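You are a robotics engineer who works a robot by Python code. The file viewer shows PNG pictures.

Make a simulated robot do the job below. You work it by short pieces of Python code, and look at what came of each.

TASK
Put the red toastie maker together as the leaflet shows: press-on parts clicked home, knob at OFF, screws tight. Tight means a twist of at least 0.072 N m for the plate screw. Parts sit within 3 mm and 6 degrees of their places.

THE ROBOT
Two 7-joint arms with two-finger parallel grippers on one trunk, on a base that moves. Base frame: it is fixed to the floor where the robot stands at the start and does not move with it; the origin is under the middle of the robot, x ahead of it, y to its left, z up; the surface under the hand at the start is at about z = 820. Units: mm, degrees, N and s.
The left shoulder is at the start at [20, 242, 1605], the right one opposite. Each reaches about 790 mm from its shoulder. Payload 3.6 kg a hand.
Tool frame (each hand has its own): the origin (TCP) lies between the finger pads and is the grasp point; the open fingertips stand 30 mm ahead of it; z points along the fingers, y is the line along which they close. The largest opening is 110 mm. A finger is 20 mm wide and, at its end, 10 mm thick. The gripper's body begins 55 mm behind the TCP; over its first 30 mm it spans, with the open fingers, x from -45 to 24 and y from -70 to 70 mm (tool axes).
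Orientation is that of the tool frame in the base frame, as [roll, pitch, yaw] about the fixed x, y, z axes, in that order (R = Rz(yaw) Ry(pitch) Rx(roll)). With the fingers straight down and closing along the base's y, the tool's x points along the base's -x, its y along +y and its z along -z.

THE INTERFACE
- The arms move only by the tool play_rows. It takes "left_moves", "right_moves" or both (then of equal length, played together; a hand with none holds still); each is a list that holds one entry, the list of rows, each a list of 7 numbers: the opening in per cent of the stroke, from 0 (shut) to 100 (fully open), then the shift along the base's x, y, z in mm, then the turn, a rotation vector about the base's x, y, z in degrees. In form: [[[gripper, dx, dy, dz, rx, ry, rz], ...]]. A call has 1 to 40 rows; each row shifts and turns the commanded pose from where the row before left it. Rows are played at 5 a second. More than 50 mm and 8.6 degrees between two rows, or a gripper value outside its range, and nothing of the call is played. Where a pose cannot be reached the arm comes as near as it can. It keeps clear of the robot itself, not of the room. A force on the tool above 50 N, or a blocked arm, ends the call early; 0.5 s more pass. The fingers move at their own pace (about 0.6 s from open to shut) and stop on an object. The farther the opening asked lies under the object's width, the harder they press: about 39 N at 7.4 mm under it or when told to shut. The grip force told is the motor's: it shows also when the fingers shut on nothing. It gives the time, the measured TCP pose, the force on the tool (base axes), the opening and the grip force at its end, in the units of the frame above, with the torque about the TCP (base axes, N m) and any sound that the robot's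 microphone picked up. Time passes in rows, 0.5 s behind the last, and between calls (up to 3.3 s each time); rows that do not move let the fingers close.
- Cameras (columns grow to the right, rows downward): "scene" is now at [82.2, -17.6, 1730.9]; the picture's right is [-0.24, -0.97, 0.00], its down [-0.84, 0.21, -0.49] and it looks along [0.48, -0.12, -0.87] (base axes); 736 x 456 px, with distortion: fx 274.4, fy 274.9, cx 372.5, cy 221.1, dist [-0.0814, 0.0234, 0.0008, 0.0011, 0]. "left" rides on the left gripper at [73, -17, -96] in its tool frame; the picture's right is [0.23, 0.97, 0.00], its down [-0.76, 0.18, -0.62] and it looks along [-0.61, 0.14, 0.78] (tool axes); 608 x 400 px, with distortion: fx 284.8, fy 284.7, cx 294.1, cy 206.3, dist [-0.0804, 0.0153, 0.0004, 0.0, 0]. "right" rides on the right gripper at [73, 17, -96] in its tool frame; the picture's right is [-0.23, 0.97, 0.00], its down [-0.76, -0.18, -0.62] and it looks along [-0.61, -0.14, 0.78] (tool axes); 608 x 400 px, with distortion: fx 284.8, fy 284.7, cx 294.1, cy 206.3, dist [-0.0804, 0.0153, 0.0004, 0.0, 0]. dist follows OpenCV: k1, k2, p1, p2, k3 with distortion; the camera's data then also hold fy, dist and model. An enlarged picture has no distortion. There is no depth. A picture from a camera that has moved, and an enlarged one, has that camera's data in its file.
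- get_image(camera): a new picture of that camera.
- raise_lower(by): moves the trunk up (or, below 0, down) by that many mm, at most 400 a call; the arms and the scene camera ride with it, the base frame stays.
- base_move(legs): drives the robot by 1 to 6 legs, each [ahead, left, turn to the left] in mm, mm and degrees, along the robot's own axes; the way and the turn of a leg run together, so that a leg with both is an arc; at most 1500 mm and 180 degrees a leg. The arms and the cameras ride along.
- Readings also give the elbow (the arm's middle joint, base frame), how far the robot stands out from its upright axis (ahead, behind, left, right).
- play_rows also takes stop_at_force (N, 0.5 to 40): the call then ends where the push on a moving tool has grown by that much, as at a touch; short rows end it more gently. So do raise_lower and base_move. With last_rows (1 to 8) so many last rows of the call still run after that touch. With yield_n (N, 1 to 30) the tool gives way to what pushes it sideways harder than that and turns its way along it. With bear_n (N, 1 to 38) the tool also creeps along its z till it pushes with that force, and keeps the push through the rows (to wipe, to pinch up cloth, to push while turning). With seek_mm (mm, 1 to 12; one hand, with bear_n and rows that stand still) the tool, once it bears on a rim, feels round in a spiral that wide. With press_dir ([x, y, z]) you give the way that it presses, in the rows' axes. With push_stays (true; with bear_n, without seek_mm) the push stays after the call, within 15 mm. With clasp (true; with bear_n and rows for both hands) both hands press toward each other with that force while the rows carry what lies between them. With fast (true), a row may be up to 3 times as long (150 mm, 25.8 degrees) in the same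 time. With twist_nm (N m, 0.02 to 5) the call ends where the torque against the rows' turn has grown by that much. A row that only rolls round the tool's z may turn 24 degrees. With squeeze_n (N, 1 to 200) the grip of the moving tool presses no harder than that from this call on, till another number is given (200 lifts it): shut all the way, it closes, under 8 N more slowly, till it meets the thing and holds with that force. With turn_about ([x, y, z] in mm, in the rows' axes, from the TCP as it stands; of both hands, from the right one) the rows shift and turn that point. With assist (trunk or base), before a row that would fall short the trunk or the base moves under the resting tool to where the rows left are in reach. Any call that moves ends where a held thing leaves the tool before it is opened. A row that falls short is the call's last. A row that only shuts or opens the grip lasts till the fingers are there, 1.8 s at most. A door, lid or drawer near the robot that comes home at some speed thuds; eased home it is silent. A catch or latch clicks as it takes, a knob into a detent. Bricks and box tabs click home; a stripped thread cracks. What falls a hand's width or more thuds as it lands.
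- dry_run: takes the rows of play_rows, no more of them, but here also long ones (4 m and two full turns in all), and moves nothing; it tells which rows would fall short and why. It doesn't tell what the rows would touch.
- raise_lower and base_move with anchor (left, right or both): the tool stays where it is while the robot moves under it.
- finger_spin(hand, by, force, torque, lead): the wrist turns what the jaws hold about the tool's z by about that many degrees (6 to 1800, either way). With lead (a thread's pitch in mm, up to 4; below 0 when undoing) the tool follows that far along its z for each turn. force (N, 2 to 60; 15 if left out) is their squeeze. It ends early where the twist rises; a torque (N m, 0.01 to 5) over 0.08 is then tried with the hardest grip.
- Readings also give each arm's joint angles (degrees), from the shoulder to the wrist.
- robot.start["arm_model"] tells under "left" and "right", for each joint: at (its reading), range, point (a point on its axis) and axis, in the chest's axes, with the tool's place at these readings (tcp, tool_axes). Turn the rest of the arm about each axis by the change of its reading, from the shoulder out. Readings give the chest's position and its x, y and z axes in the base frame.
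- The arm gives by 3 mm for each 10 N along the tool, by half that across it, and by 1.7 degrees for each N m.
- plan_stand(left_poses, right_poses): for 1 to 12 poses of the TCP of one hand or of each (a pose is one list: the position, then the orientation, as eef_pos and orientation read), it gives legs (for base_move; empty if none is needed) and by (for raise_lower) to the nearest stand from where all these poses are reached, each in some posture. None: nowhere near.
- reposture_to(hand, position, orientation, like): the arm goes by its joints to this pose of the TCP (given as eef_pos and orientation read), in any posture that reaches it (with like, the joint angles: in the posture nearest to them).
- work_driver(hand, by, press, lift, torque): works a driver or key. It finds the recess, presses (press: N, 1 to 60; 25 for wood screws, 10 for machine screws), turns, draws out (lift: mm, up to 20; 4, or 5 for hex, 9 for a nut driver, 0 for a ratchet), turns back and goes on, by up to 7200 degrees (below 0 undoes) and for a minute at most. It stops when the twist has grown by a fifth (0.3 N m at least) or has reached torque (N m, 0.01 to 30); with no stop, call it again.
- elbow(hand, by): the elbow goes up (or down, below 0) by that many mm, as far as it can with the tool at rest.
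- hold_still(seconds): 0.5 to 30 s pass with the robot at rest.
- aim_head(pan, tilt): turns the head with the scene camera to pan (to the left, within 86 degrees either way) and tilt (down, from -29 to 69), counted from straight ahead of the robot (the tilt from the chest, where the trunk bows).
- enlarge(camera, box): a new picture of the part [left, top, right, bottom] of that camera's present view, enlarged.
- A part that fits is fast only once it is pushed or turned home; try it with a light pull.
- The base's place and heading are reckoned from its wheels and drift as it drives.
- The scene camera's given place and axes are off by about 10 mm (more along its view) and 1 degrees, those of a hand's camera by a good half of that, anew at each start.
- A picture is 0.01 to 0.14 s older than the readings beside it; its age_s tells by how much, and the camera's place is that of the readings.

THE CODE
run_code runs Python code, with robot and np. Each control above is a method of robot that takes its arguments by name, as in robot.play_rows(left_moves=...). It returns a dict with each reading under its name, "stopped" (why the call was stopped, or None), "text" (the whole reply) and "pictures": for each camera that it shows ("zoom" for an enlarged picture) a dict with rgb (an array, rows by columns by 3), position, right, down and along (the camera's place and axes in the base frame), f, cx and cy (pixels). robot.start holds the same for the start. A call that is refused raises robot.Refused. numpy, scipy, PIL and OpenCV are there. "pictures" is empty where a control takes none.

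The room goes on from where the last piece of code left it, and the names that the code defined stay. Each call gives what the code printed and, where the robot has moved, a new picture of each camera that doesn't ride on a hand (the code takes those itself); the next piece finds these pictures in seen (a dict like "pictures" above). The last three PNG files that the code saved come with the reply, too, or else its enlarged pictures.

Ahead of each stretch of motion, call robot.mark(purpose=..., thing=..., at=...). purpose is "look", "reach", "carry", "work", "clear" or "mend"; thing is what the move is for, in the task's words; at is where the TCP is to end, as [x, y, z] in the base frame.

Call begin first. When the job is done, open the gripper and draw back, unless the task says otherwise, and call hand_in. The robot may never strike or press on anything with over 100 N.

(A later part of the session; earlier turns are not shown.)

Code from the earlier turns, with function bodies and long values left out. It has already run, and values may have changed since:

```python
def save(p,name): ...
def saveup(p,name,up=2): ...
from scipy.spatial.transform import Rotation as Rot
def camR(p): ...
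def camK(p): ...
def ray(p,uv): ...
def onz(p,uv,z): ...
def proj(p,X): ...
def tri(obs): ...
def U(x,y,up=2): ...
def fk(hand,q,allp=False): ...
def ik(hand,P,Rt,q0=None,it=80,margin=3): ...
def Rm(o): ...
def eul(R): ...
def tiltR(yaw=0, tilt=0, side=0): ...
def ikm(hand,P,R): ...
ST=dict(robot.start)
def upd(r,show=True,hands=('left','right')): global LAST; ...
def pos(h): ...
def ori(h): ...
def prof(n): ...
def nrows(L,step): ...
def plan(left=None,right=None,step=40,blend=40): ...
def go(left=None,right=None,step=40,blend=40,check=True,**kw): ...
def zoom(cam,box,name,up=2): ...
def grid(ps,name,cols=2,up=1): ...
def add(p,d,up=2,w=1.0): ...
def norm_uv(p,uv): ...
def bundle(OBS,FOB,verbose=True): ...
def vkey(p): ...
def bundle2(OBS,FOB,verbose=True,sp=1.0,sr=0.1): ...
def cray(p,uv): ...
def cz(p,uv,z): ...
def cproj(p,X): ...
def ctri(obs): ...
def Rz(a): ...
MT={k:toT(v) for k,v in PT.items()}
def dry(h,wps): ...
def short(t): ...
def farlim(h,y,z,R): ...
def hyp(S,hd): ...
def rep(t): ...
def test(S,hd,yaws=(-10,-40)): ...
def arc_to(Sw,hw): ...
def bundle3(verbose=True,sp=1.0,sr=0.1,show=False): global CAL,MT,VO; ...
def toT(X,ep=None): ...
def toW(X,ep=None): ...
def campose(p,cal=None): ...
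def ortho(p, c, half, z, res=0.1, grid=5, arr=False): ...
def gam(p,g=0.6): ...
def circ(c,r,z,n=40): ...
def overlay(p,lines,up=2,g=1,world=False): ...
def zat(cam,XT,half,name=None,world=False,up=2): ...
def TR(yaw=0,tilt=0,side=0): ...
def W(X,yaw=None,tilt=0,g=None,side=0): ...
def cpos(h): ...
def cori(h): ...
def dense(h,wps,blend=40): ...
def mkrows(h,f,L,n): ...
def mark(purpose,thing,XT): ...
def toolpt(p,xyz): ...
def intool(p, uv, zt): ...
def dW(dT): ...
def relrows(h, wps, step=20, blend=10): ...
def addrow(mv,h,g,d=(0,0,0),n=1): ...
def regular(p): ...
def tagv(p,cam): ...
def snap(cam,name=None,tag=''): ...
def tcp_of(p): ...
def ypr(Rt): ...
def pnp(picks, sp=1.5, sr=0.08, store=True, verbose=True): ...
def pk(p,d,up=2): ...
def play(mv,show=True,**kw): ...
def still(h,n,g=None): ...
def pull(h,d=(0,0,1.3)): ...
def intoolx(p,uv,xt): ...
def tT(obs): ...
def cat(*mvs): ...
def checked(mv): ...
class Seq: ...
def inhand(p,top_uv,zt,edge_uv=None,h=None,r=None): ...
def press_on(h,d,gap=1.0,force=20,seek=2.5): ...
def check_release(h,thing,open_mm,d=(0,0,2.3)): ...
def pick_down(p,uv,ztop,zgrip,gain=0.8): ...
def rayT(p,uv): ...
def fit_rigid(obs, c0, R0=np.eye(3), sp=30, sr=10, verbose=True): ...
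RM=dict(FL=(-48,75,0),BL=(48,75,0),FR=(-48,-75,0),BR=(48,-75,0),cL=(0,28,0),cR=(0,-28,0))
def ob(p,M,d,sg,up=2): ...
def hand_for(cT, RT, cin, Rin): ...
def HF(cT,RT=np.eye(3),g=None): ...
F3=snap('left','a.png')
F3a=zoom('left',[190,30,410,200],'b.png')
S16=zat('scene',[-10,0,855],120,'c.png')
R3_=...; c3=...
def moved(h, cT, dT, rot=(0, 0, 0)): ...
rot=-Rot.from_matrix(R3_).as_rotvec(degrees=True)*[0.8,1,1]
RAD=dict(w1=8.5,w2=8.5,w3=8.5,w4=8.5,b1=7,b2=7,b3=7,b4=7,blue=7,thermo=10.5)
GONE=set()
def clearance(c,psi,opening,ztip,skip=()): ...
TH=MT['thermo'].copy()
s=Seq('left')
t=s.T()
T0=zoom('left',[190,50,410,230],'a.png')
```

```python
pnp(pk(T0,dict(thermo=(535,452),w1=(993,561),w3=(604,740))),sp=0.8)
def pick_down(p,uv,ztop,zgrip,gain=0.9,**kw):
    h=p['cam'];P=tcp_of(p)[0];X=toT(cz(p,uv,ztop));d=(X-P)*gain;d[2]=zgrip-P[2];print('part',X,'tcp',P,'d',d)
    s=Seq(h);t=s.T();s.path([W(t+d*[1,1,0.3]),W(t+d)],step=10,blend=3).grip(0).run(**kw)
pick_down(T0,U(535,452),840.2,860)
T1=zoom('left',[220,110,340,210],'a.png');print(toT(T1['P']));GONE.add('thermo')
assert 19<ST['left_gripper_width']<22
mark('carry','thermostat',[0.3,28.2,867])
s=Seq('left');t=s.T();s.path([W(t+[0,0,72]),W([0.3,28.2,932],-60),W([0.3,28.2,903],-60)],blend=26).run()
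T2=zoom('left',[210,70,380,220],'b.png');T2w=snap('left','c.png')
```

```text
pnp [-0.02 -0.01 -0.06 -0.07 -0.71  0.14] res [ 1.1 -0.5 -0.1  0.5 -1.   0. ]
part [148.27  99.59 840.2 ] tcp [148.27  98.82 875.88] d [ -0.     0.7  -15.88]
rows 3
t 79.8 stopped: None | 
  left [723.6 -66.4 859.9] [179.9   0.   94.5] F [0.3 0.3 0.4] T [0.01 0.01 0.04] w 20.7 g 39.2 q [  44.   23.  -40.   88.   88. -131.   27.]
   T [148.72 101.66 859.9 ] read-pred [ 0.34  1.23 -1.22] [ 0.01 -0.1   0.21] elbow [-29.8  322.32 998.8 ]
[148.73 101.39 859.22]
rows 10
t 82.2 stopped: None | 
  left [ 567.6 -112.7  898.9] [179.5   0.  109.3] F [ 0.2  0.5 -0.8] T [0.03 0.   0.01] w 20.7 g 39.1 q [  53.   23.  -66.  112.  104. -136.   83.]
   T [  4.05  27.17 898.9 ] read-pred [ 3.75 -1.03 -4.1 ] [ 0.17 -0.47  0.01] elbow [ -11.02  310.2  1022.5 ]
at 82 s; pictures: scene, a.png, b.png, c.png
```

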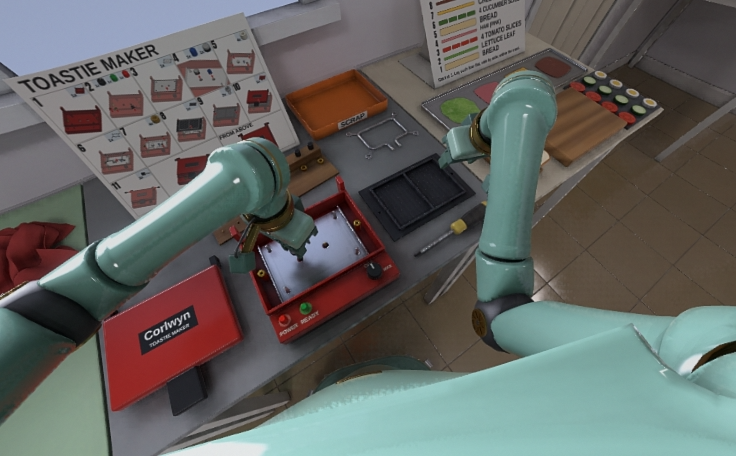

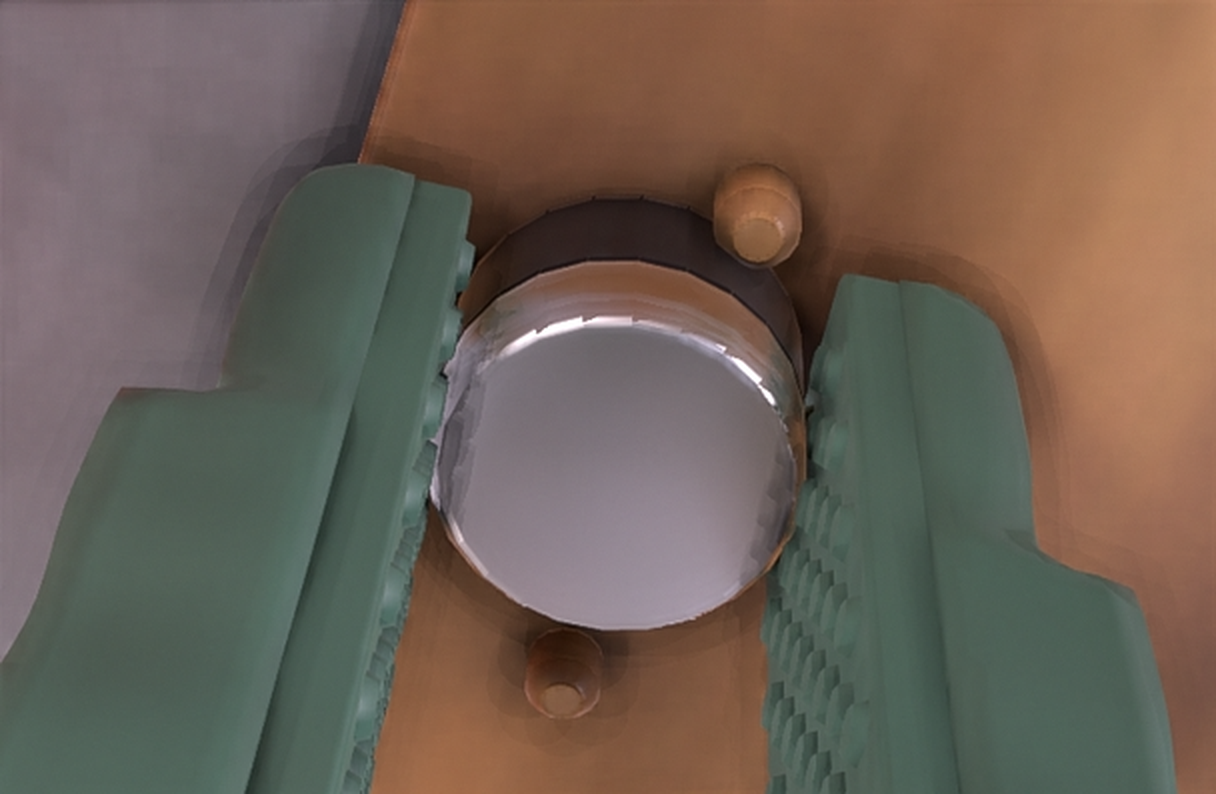

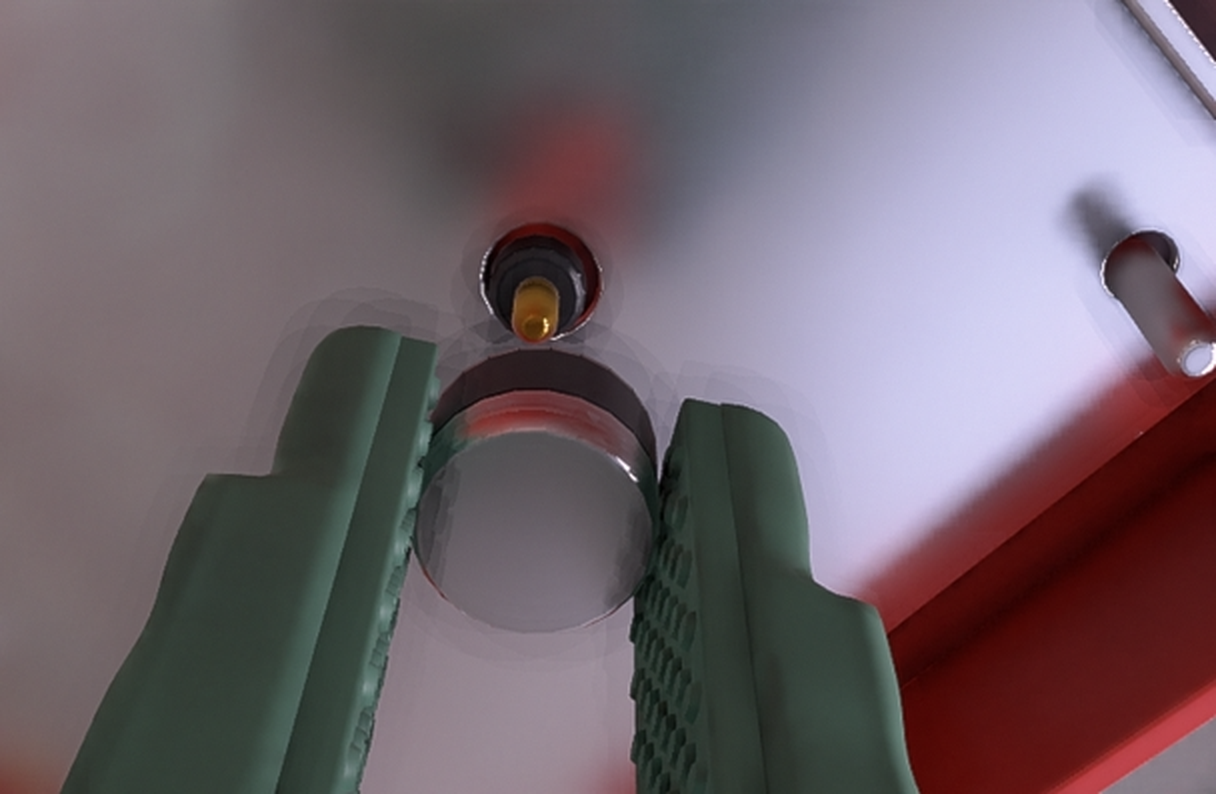

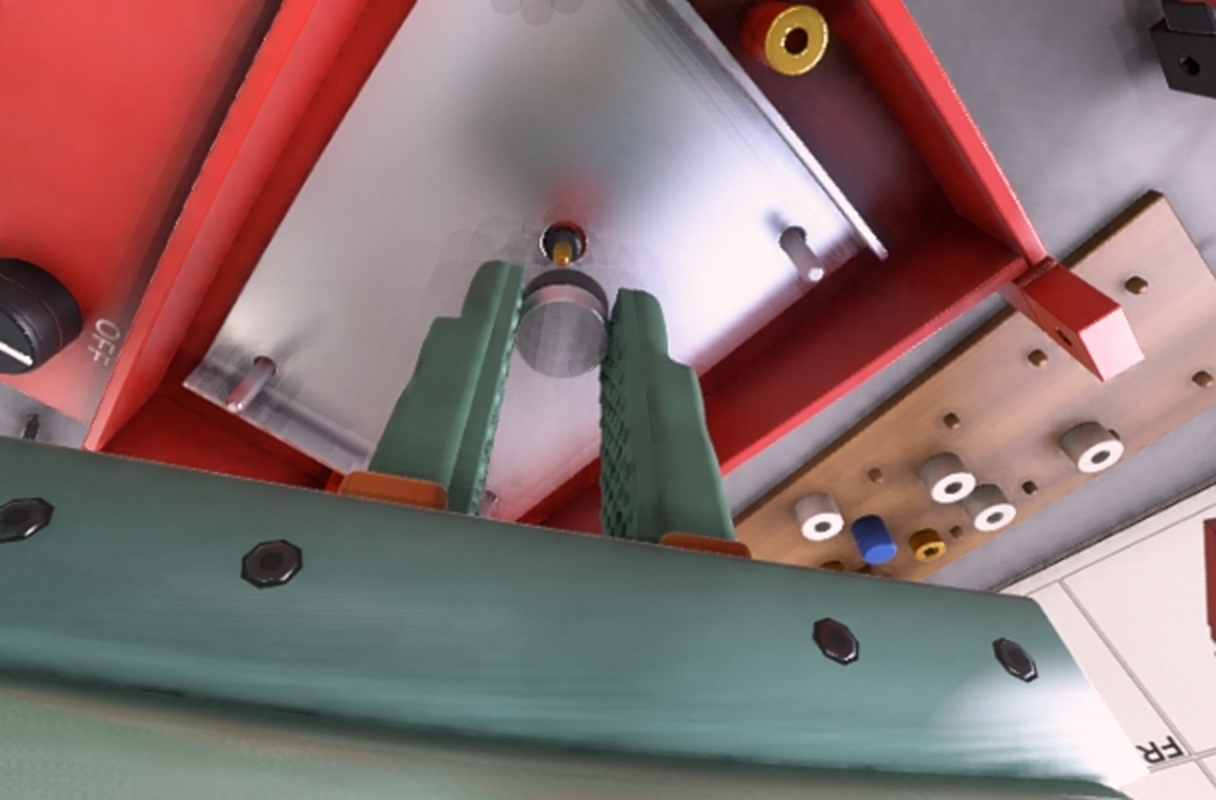

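```python
pnp(pk(T2,dict(pinL=(535,326),postBL=(1197,358)))+pk(T2w,dict(bossL=(795,40),postFR=(234,406),w4=(822,526),w3=(955,485),w1=(1100,456))),sp=1.2)
def offset_to(p,top_uv,zt,edge_uv,hgt,tg_uv,tg_z):
    P,Rt=tcp_of(p);c=inhand(p,top_uv,zt,edge_uv,hgt);b=P+Rt@(c+[0,0,hgt]);tg=toT(cz(p,tg_uv,tg_z))
    print('tcp',P,ypr(Rt),'cmd',toT(cpos(p['cam'])),'part',b,'target',tg,'d',tg-b);return tg-b
inhand(T1,U(617,477),19.3,U(624,197),14.7)
d=offset_to(T2,U(534,531),19.3,U(540,349),14.7,U(535,326),840.8)
print(ST['chest position'])
```

```text
pnp [-0.05 -0.03  0.01 -0.87  0.61  0.03] res [ 1.1 -2.6 -2.5 -2.   0.1  1.  -0.2  0.4  1.7  0.5 -3.9  4.5  0.5 -0.8]
top [-0.63 -0.04 19.3 ] bottom edge dist 10.69
top [-0.46 -0.15 19.3 ] bottom edge dist 10.39
tcp [  2.36  27.78 899.76] [-59.92   0.44   0.19] cmd [  0.3  28.2 903. ] part [  2.72  27.41 865.76] target [  0.46  27.73 840.8 ] d [ -2.26   0.31 -24.96]
[230.1, -15.6, 1223.9]
at 82 s; pictures: none, as the robot has not moved
```

```python
d=np.array([-1.8,0.3,-25.5])
mark('work','thermostat',[0.3,28.2,867])
r=press_on('left',d)
T3=zoom('left',[210,70,380,220],'a.png');print(toT(T3['P']))
assert 'snap' in r['text']
check_release('left','thermostat',27)
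BL=MT['blue'].copy()
mark('reach','blue fuse',[BL[0],BL[1],860])
s=Seq('left');t=s.T();s.path([W(t+[0,0,55],-55,g=26),W([BL[0],BL[1],922],-15,g=22),W([BL[0],BL[1],878],-15)],blend=26).run()
B0=zoom('left',[190,50,410,230],'b.png')
```

```text
rows 4
t 83.4 stopped: None | 
  left [ 562.7 -112.8  875.5] [179.6   0.  109.3] F [-0.2  0.5 -0.4] T [-0.02  0.02 -0.01] w 20.7 g 38.9 q [  49.   22.  -65.  110.   98. -134.   80.]
   T [ -0.75  26.16 875.5 ] read-pred [ 0.75 -2.34 -3.  ] [ 0.13 -0.38  0.01] elbow [ -23.69  308.83 1007.1 ]
t 86.0 stopped: stopped in row 5 (left hand): it sank and bears again, or is held from two sides; the commanded pose is now the measured one | the left tool went since the first touch: [0.6, 0.3, -0.8] / heard: snap
  left [ 563.8 -111.1  866.7] [179.8   0.  109.3] F [1.1 1.  1.3] T [0.02 0.   0.02] w 20.7 g 38.9 q [  48.   22.  -64.  109.   96. -133.   77.]
   T [  0.01  28.04 866.7 ] read-pred [  1.51  -0.46 -11.8 ] [ 0.07 -0.19  0.01] elbow [ -29.51  308.95 1004.2 ]
[  0.39  28.32 867.07]
t 86.8 stopped: None | 
  left [ 564.  -111.4  867.2] [179.6   0.1 109.3] F [-1.8 -0.3 -6.8] T [-0.02 -0.08 -0.05] w 20.7 g 39.0 q [  48.   22.  -64.  110.   96. -133.   77.]
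   T [  0.27  27.78 867.2 ] read-pred [ 0.25 -0.26 -1.8 ] [-0.03 -0.22  0.  ] elbow [ -29.51  308.95 1004.2 ]
rows 1
rows 12
t 91.0 stopped: None | 
  left [ 749.8 -151.2  875.8] [-179.8   -0.1  154.1] F [ 0.4 -0.3 -0.8] T [ 0.02  0.05 -0.02] w 22.4 g 0.1 q [  62.   14.  -54.   65.   88. -118.   81.]
   T [190.23  23.21 875.8 ] read-pred [ 2.63  0.57 -2.2 ] [-0.14  0.18 -0.19] elbow [  11.96  252.17 1058.  ]
at 91 s; pictures: scene, a.png, b.png
```

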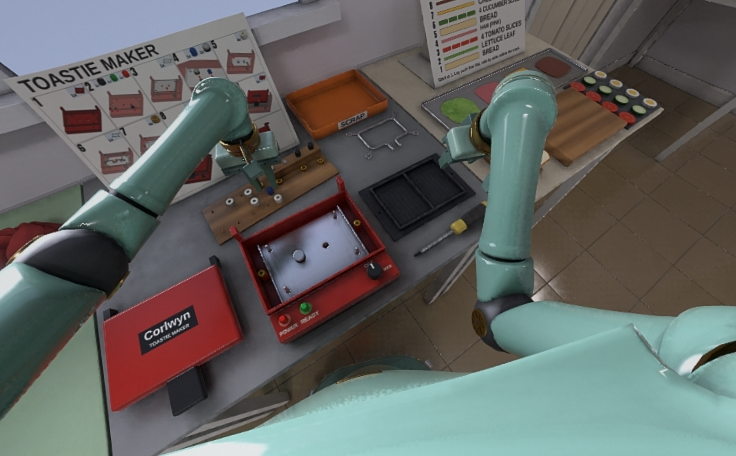

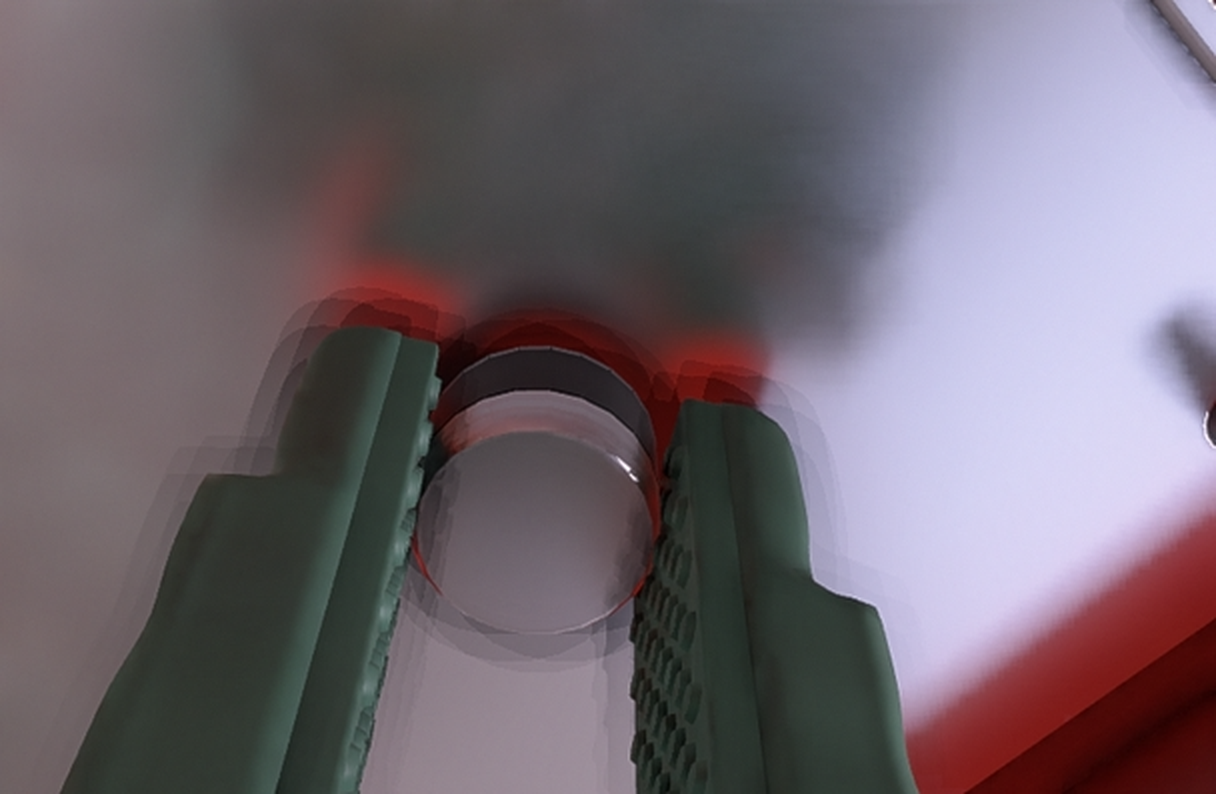

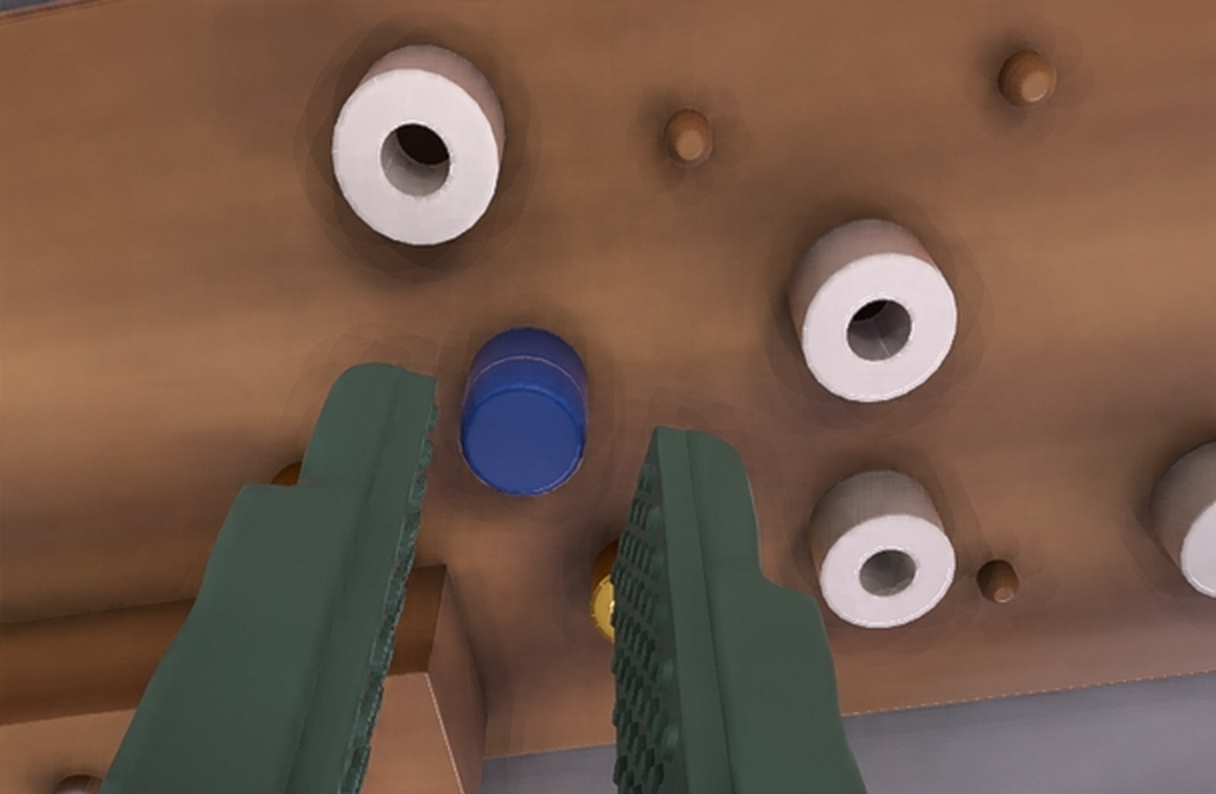

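```python
pnp(pk(B0,dict(blue=(522,441),w4=(417,159),w3=(878,330),w2=(887,572))),sp=0.8)
print('spacer hole',np.linalg.norm(cz(B0,U(381,156),838)-cz(B0,U(453,162),838)),'outer',np.linalg.norm(cz(B0,U(333,150),838)-cz(B0,U(499,165),838)))
pick_down(B0,U(522,441),841.4,860.5)
B1=zoom('left',[220,110,340,210],'a.png');print(toT(B1['P']));GONE.add('blue')
assert 12<ST['left_gripper_width']<15
mark('carry','blue fuse',[0.4,-27.8,868])
s=Seq('left');t=s.T();s.path([W(t+[0,0,62]),W([0,-27.8,924],-30),W([0,-27.8,900],-30)],blend=22).run()
B2=zoom('left',[210,70,380,220],'b.png');B2w=snap('left','c.png')
```

```text
pnp [ 0.01 -0.    0.02 -0.07  0.28  0.41] res [ 0.7 -1.8 -2.2  0.8  0.4 -0.1 -0.   0.4]
spacer hole 7.351788507202469 outer 16.936802022967417
part [187.87  22.52 841.4 ] tcp [190.29  23.63 876.62] d [ -2.18  -1.   -16.12]
rows 3
t 92.3 stopped: None | 
  left [ 748.1 -152.   861.1] [-179.9   -0.1  154.1] F [0.5 0.3 1.3] T [-0.01  0.    0.  ] w 13.7 g 39.1 q [  60.   13.  -54.   64.   86. -116.   79.]
   T [188.71  22.11 861.1 ] read-pred [ 3.29  0.46 -0.78] [-0.05  0.13 -0.19] elbow [   8.02  248.26 1051.2 ]
[188.36  22.21 861.09]
rows 11
t 94.9 stopped: None | 
  left [ 553.  -165.3  898.6] [179.9  -0.3 139.3] F [0.1 0.  0. ] T [ 0.   -0.03 -0.02] w 13.7 g 38.6 q [  57.   14.  -69.  102.  102. -133.  113.]
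   T [ -0.52 -27.22 898.6 ] read-pred [-0.52  0.58 -1.4 ] [0.27 0.16 0.01] elbow [  -5.57  252.31 1031.  ]
at 95 s; pictures: scene, a.png, b.png, c.png
```

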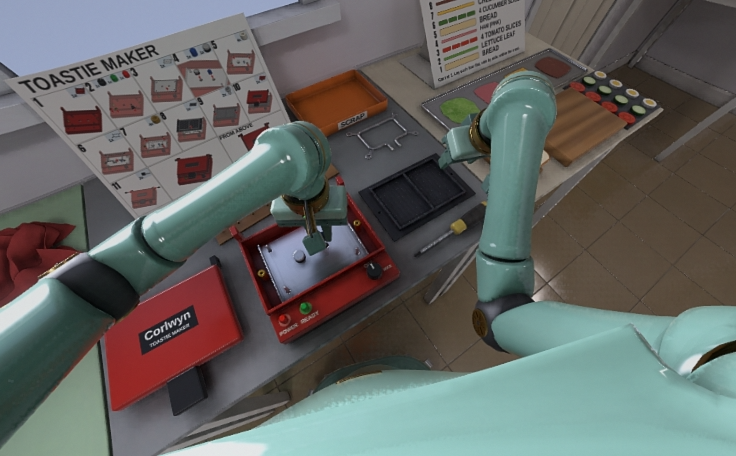

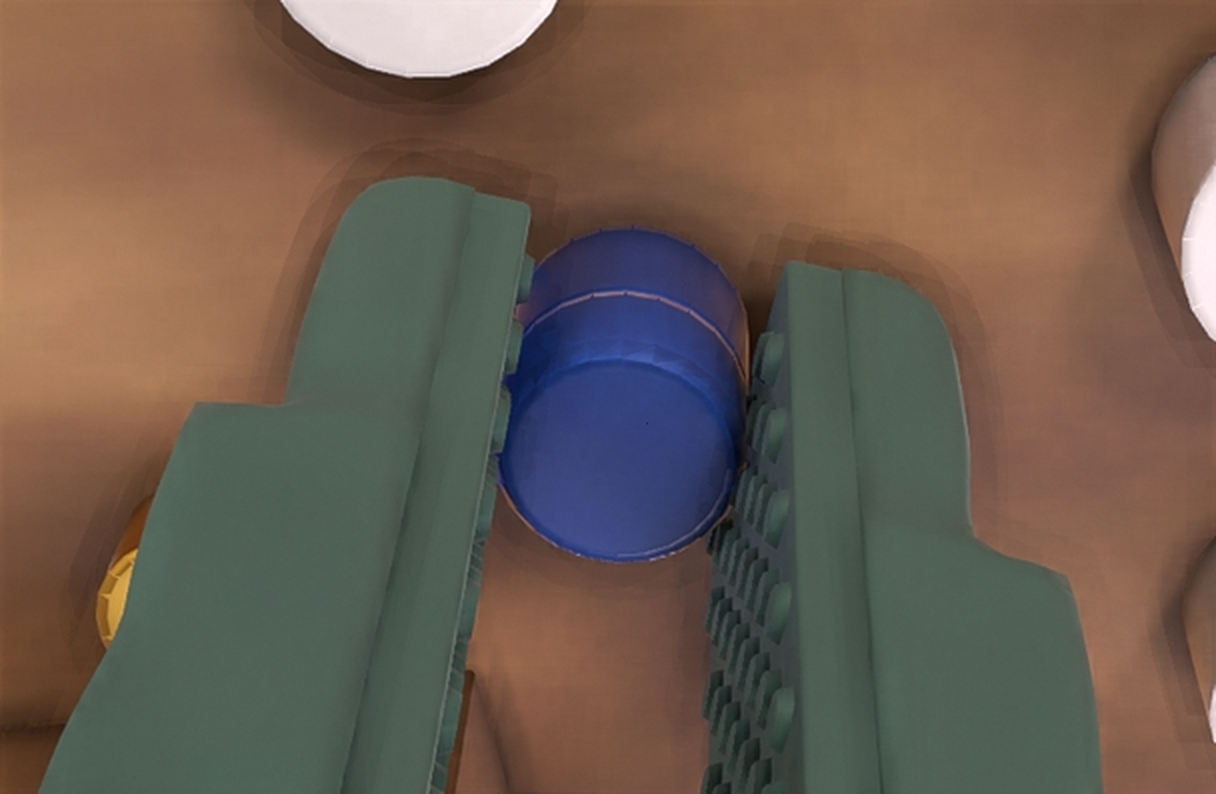

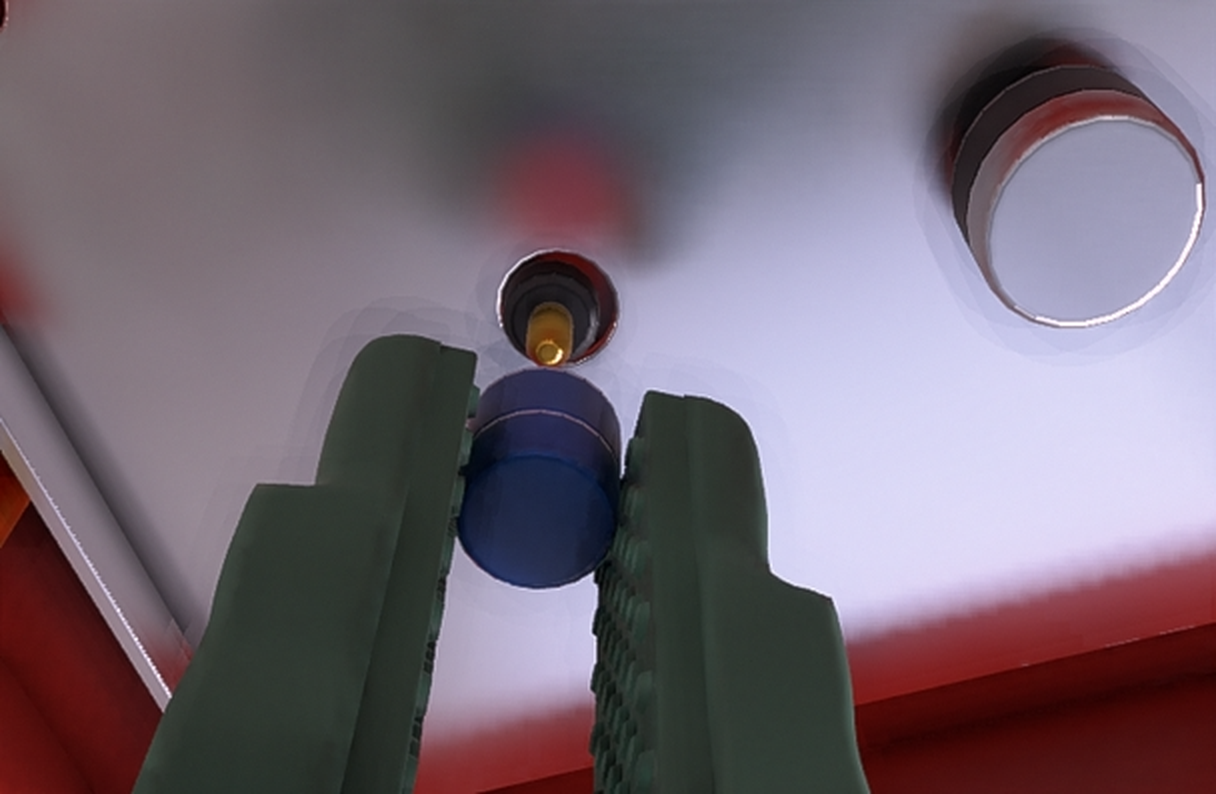

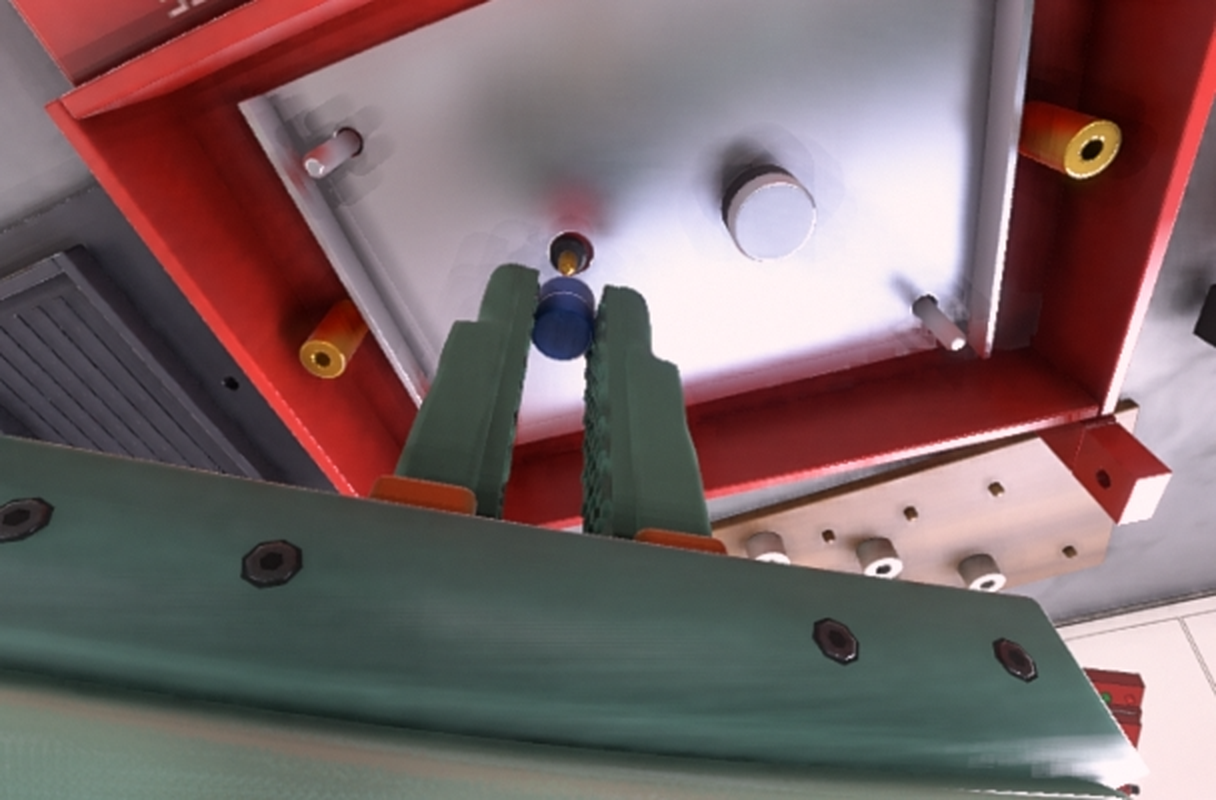

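```python
pnp(pk(B2,dict(pinR=(548,351)))+pk(B2w,dict(bossL=(1092,149),bossR=(323,359),postFR=(315,167),postBL=(957,343))),sp=1.2)
d=offset_to(B2,U(538,522),19.7,U(546,368),15.8,U(548,351),840.6)
mark('work','blue fuse',[0.4,-27.8,868])
r=press_on('left',d)
B3=zoom('left',[210,70,380,220],'a.png');print(toT(B3['P']))
assert 'snap' in r['text']
check_release('left','blue fuse',21,d=(0,0,1.9))
X=MT['w4'].copy()
mark('reach','white spacer',[X[0],X[1],861.5])
s=Seq('left');t=s.T();s.path([W(t+[0,0,50],-35,g=22),W([X[0]-1.5,X[1],918],-85,g=25),W([X[0]-1.5,X[1],876],-88)],blend=24).run()
W0=zoom('left',[190,50,410,230],'b.png')
```

```text
pnp [-0.03  0.02 -0.05 -0.46  0.12  0.29] res [ 4.1  0.5  0.2  0.5 -0.6  0.2 -0.1 -0.5 -0.6 -0.8]
top [ 0.27  0.04 19.7 ] bottom edge dist 7.17
tcp [ -0.44 -27.64 898.95] [-29.96  -0.29   0.15] cmd [ -0.  -27.8 900. ] part [ -0.84 -27.37 863.45] target [  0.24 -28.33 840.6 ] d [  1.08  -0.96 -22.85]
rows 4
t 96.2 stopped: None | 
  left [ 554.2 -166.8  878.6] [179.9   0.1 139.4] F [-0.5  1.  -0.1] T [-0.03 -0.01 -0.03] w 13.7 g 39.3 q [  54.   13.  -68.  100.   97. -130.  108.]
   T [  0.93 -28.48 878.6 ] read-pred [-0.14  0.28  0.45] [ 0.01 -0.14  0.11] elbow [ -15.83  257.59 1018.2 ]
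t 98.3 stopped: stopped in row 5 (left hand): it sank and bears again, or is held from two sides; the commanded pose is now the measured one | the left tool went since the first touch: [-0.3, 0.3, -0.8] / heard: snap
  left [ 554.  -166.5  869.3] [-179.9   -0.2  139.6] F [-0.4  1.3  1.8] T [0.04 0.01 0.01] w 13.7 g 39.3 q [  53.   13.  -68.   99.   95. -129.  107.]
   T [  0.68 -28.22 869.3 ] read-pred [-0.39  0.54 -8.85] [0.05 0.22 0.31] elbow [ -19.62  256.67 1017.4 ]
[  0.51 -28.72 869.82]
t 99.1 stopped: None | 
  left [ 554.1 -166.6  869.3] [-179.9   -0.3  139.6] F [-1.6  1.1 -5.7] T [0.   0.05 0.02] w 13.7 g 38.7 q [  53.   13.  -68.   99.   95. -129.  107.]
   T [  0.8 -28.3 869.3] read-pred [ 0.12 -0.08 -1.9 ] [0.06 0.08 0.  ] elbow [ -19.2   256.04 1015.6 ]
rows 1
rows 13
t 103.2 stopped: None | 
  left [ 716.7 -154.6  875.2] [179.9  -0.1  81.1] F [ 0.4 -0.2 -0.4] T [0.03 0.01 0.03] w 23.9 g 0.1 q [  55.   11.  -48.   73.   86. -127.   15.]
   T [158.34  13.72 875.2 ] read-pred [ 2.13  0.37 -0.8 ] [ 0.08 -0.11 -0.19] elbow [ -10.18  246.55 1031.8 ]
at 103 s; pictures: scene, a.png, b.png
```

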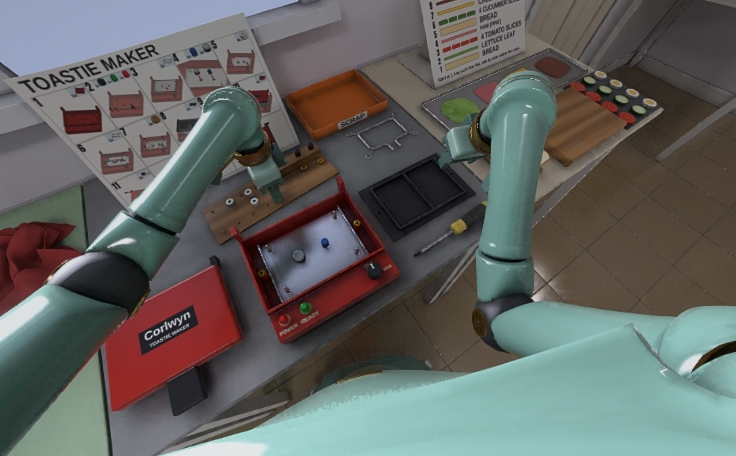

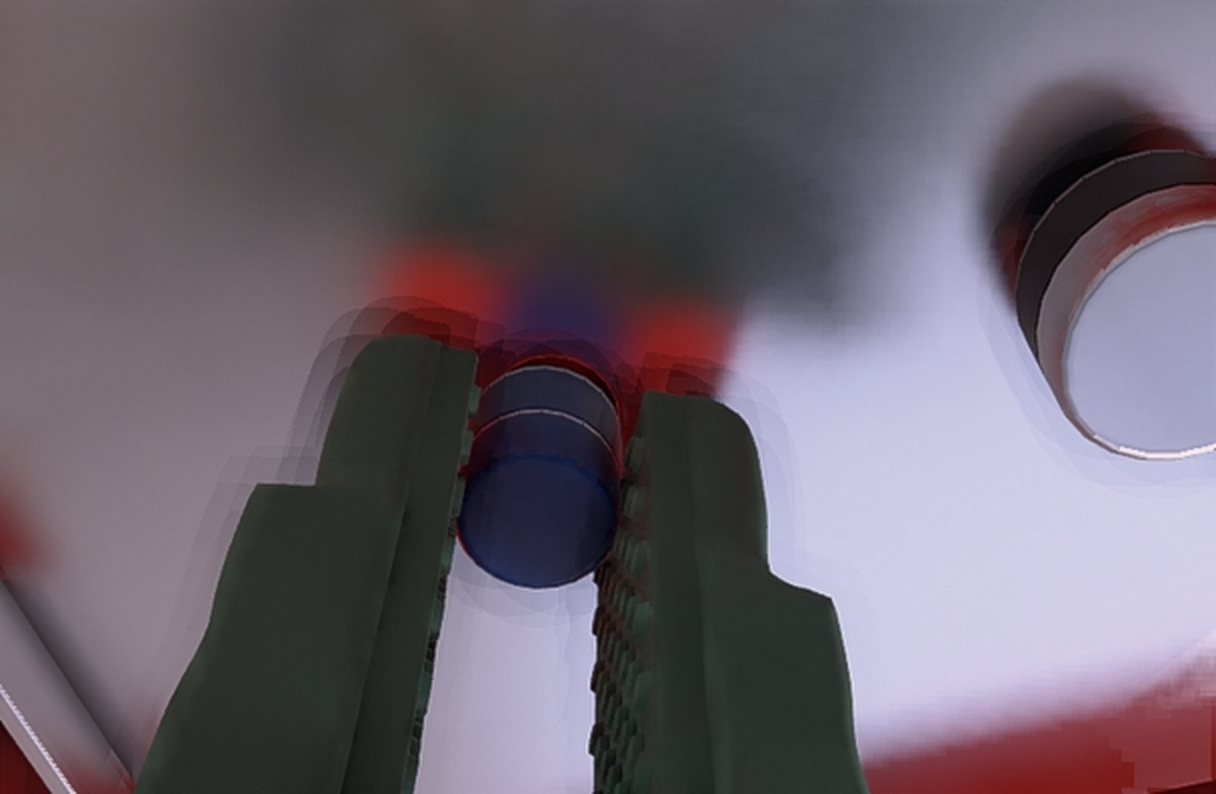

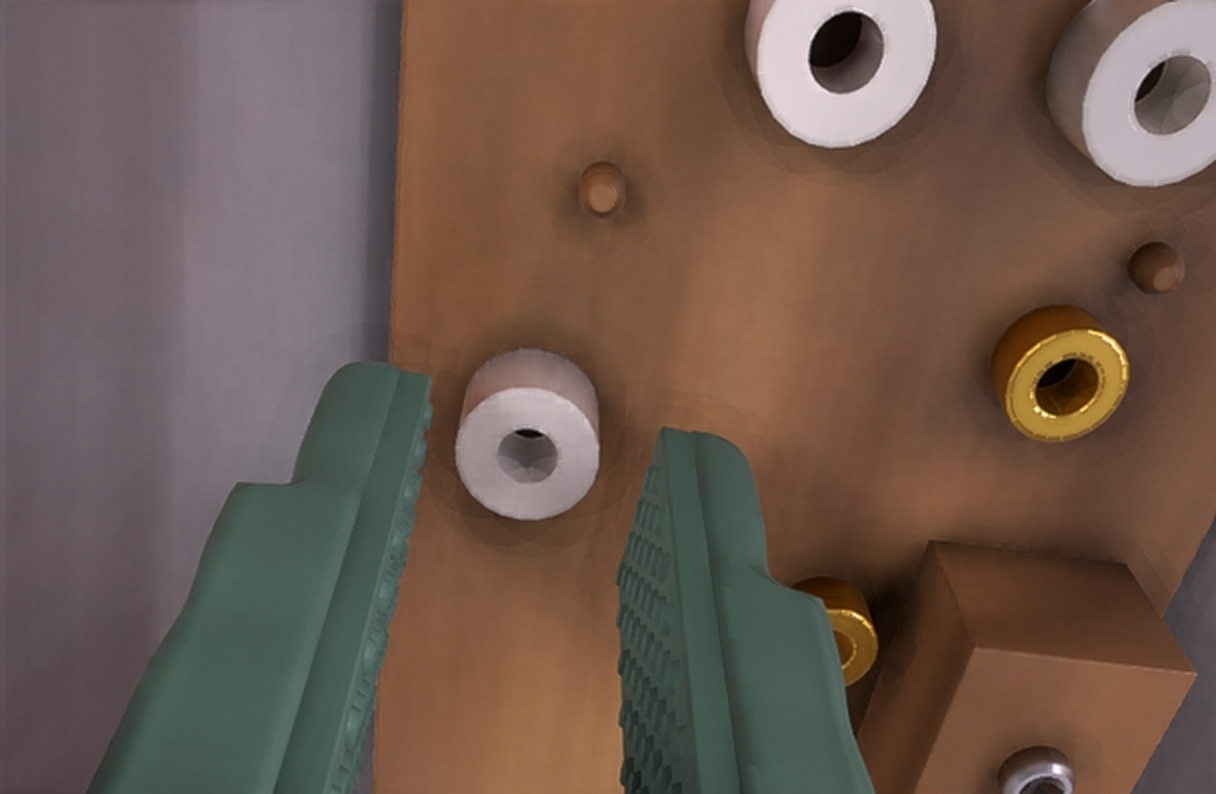

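```python
pnp(pk(W0,dict(w4=(527,455),w3=(846,52),w2=(1171,94),b1=(1066,386))),sp=0.8)
def spacer_pick(p,uv,name,post,off=(0,0)):
    pick_down(p,uv,838,861)
    Wg=zoom('left',[220,110,340,210],None);zt=toT(Wg['P'])[2]-838;GONE.add(name);print('zt',zt)
    assert 15.5<ST['left_gripper_width']<18
    X=MT[post];mark('carry','white spacer',[X[0],X[1],867])
    s=Seq('left');t=s.T();s.path([W(t+[0,0,60]),W([X[0]+off[0],X[1]+off[1],924],-90),W([X[0]+off[0],X[1]+off[1],910],-90)],blend=20).run()
    return zt,zoom('left',[210,70,380,220],'a.png'),snap('left','b.png')
zt,W1,W1w=spacer_pick(W0,U(527,455),'w4','postFR')
```

```text
pnp [ 0.02  0.04  0.03 -0.56  0.58 -0.31] res [ 0.3  1.2 -0.2  0.1  0.8 -0.1 -1.7 -1.5]
part [157.63  13.49 838.  ] tcp [158.21  13.78 874.7 ] d [ -0.53  -0.26 -13.7 ]
rows 3
t 104.5 stopped: None | 
  left [ 716.3 -154.   861.3] [179.8  -0.2  81.2] F [ 0.3  1.3 -0.1] T [-0.05 -0.04 -0.04] w 15.7 g 39.1 q [  54.   11.  -48.   72.   83. -124.   13.]
   T [157.83  14.23 861.3 ] read-pred [ 2.15  1.15 -1.  ] [ 0.17 -0.23 -0.09] elbow [ -12.04  246.71 1025.1 ]
zt 23.125209647691122
rows 11
t 107.2 stopped: None | 
  left [ 497.3 -204.6  911.1] [180.   -0.1  79.1] F [-0.7  0.4 -0.2] T [ 0.   -0.04  0.  ] w 15.5 g 38.6 q [  58.    4.  -72.  100.  104. -137.   63.]
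   T [-47.95 -76.19 911.1 ] read-pred [ 0.08 -1.21  1.1 ] [ 0.1  -0.02 -0.19] elbow [ -17.9   203.97 1031.2 ]
at 107 s; pictures: scene, a.png, b.png
```

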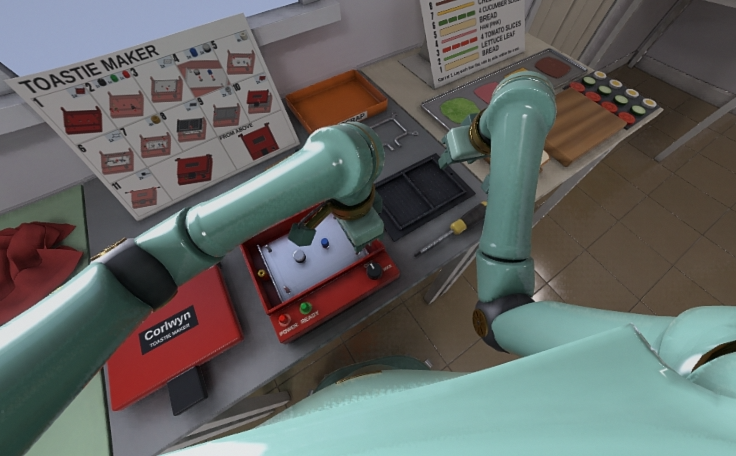

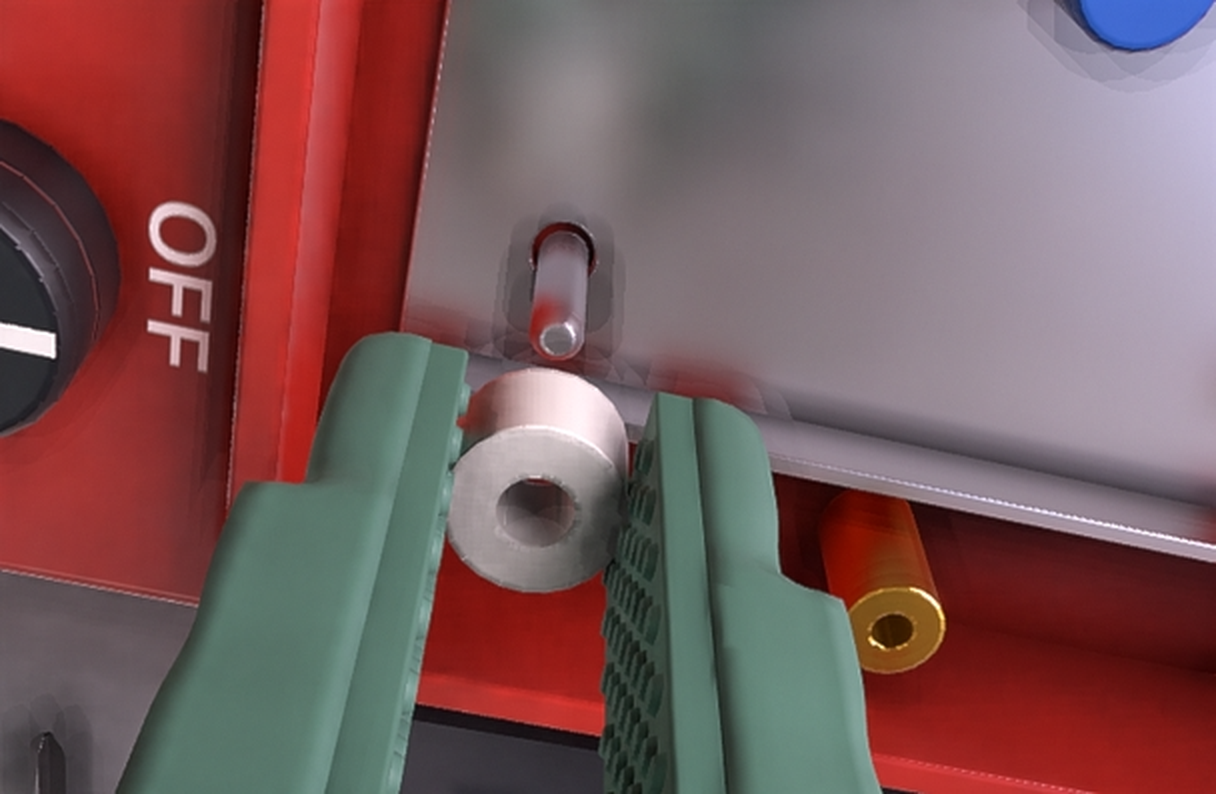

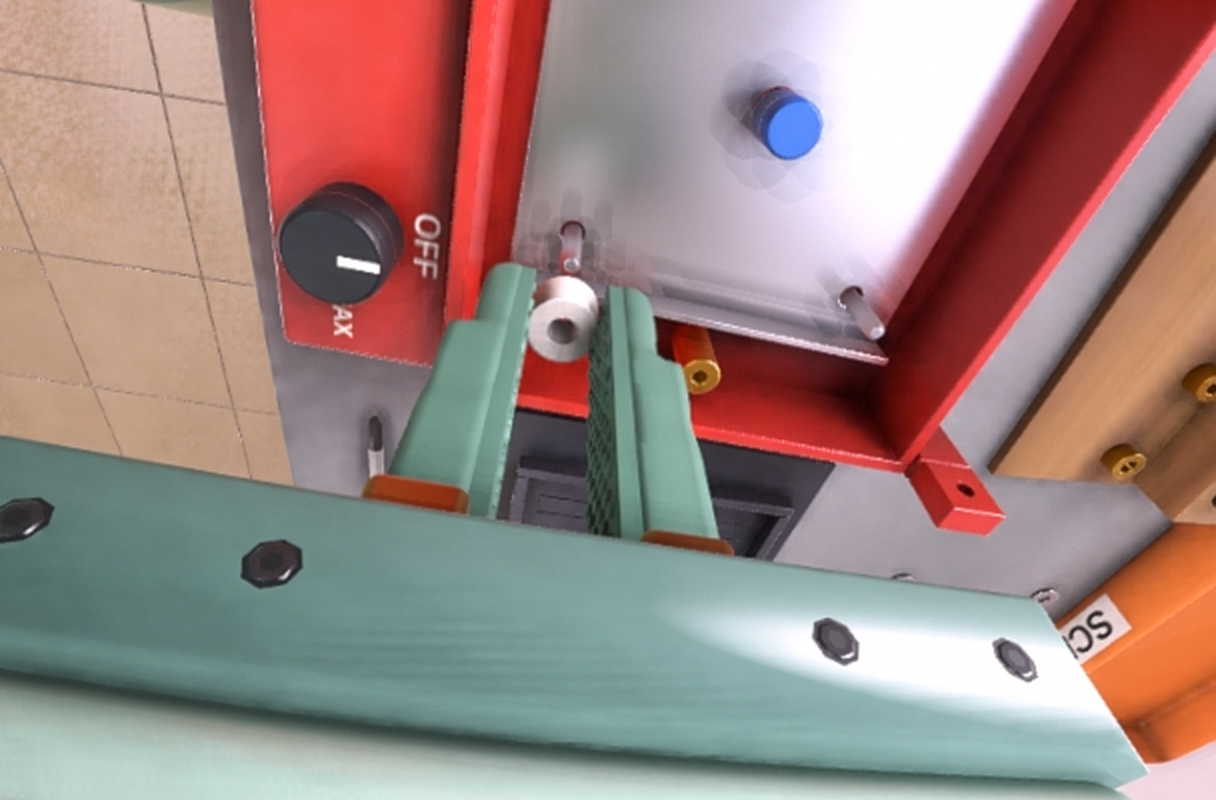

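```python
pnp(pk(W1,dict(postFR=(557,338),bossR=(892,631)))+pk(W1w,dict(postBR=(876,332),b4=(1129,465))),sp=1.2)
d=offset_to(W1,U(535,511),zt,U(541,368),12.2,U(557,338),853)
def slide_on(d,zseat=831.5):
    s=Seq('left');t=s.T();dz=d[2]-(853-zseat)
    s.path([W(t+[d[0],d[1],-7]),W(t+[d[0],d[1],dz-3])],step=6,blend=3);r=s.run(stop_at_force=5)
    return r
r=slide_on(d)
W2=zoom('left',[210,70,380,220],'a.png');print(toT(W2['P']))
```

```text
pnp [-0.03 -0.2  -0.1  -1.89  0.54  0.37] res [ 0.6  0.4 -1.7 -1.2  0.1 -0.3  0.1  1.3]
top [-0.69 -0.19 23.13] bottom edge dist 8.14
tcp [-48.72 -75.44 911.67] [-90.29   0.17   0.1 ] cmd [-48.03 -74.98 910.  ] part [-48.81 -76.07 876.35] target [-48.12 -75.06 853.  ] d [  0.69   1.01 -23.35]
rows 12
t 109.2 stopped: stopped in row 7 (left hand): the force on the tool changed by as much as was asked; the commanded pose now lies on the row's line, as far along as the tool got | 
  left [ 499.8 -204.2  888.3] [-179.9   -0.1   79.1] F [-0.6 -0.2  0.9] T [-0.01  0.04  0.  ] w 15.5 g 38.7 q [  55.    4.  -72.   98.   98. -134.   58.]
   T [-45.57 -75.33 888.3 ] read-pred [ 1.77 -1.37 26.15] [ 0.12  0.08 -0.19] elbow [ -26.63  209.24 1020.1 ]
[-46.55 -75.35 888.39]
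at 109 s; pictures: scene, a.png
```

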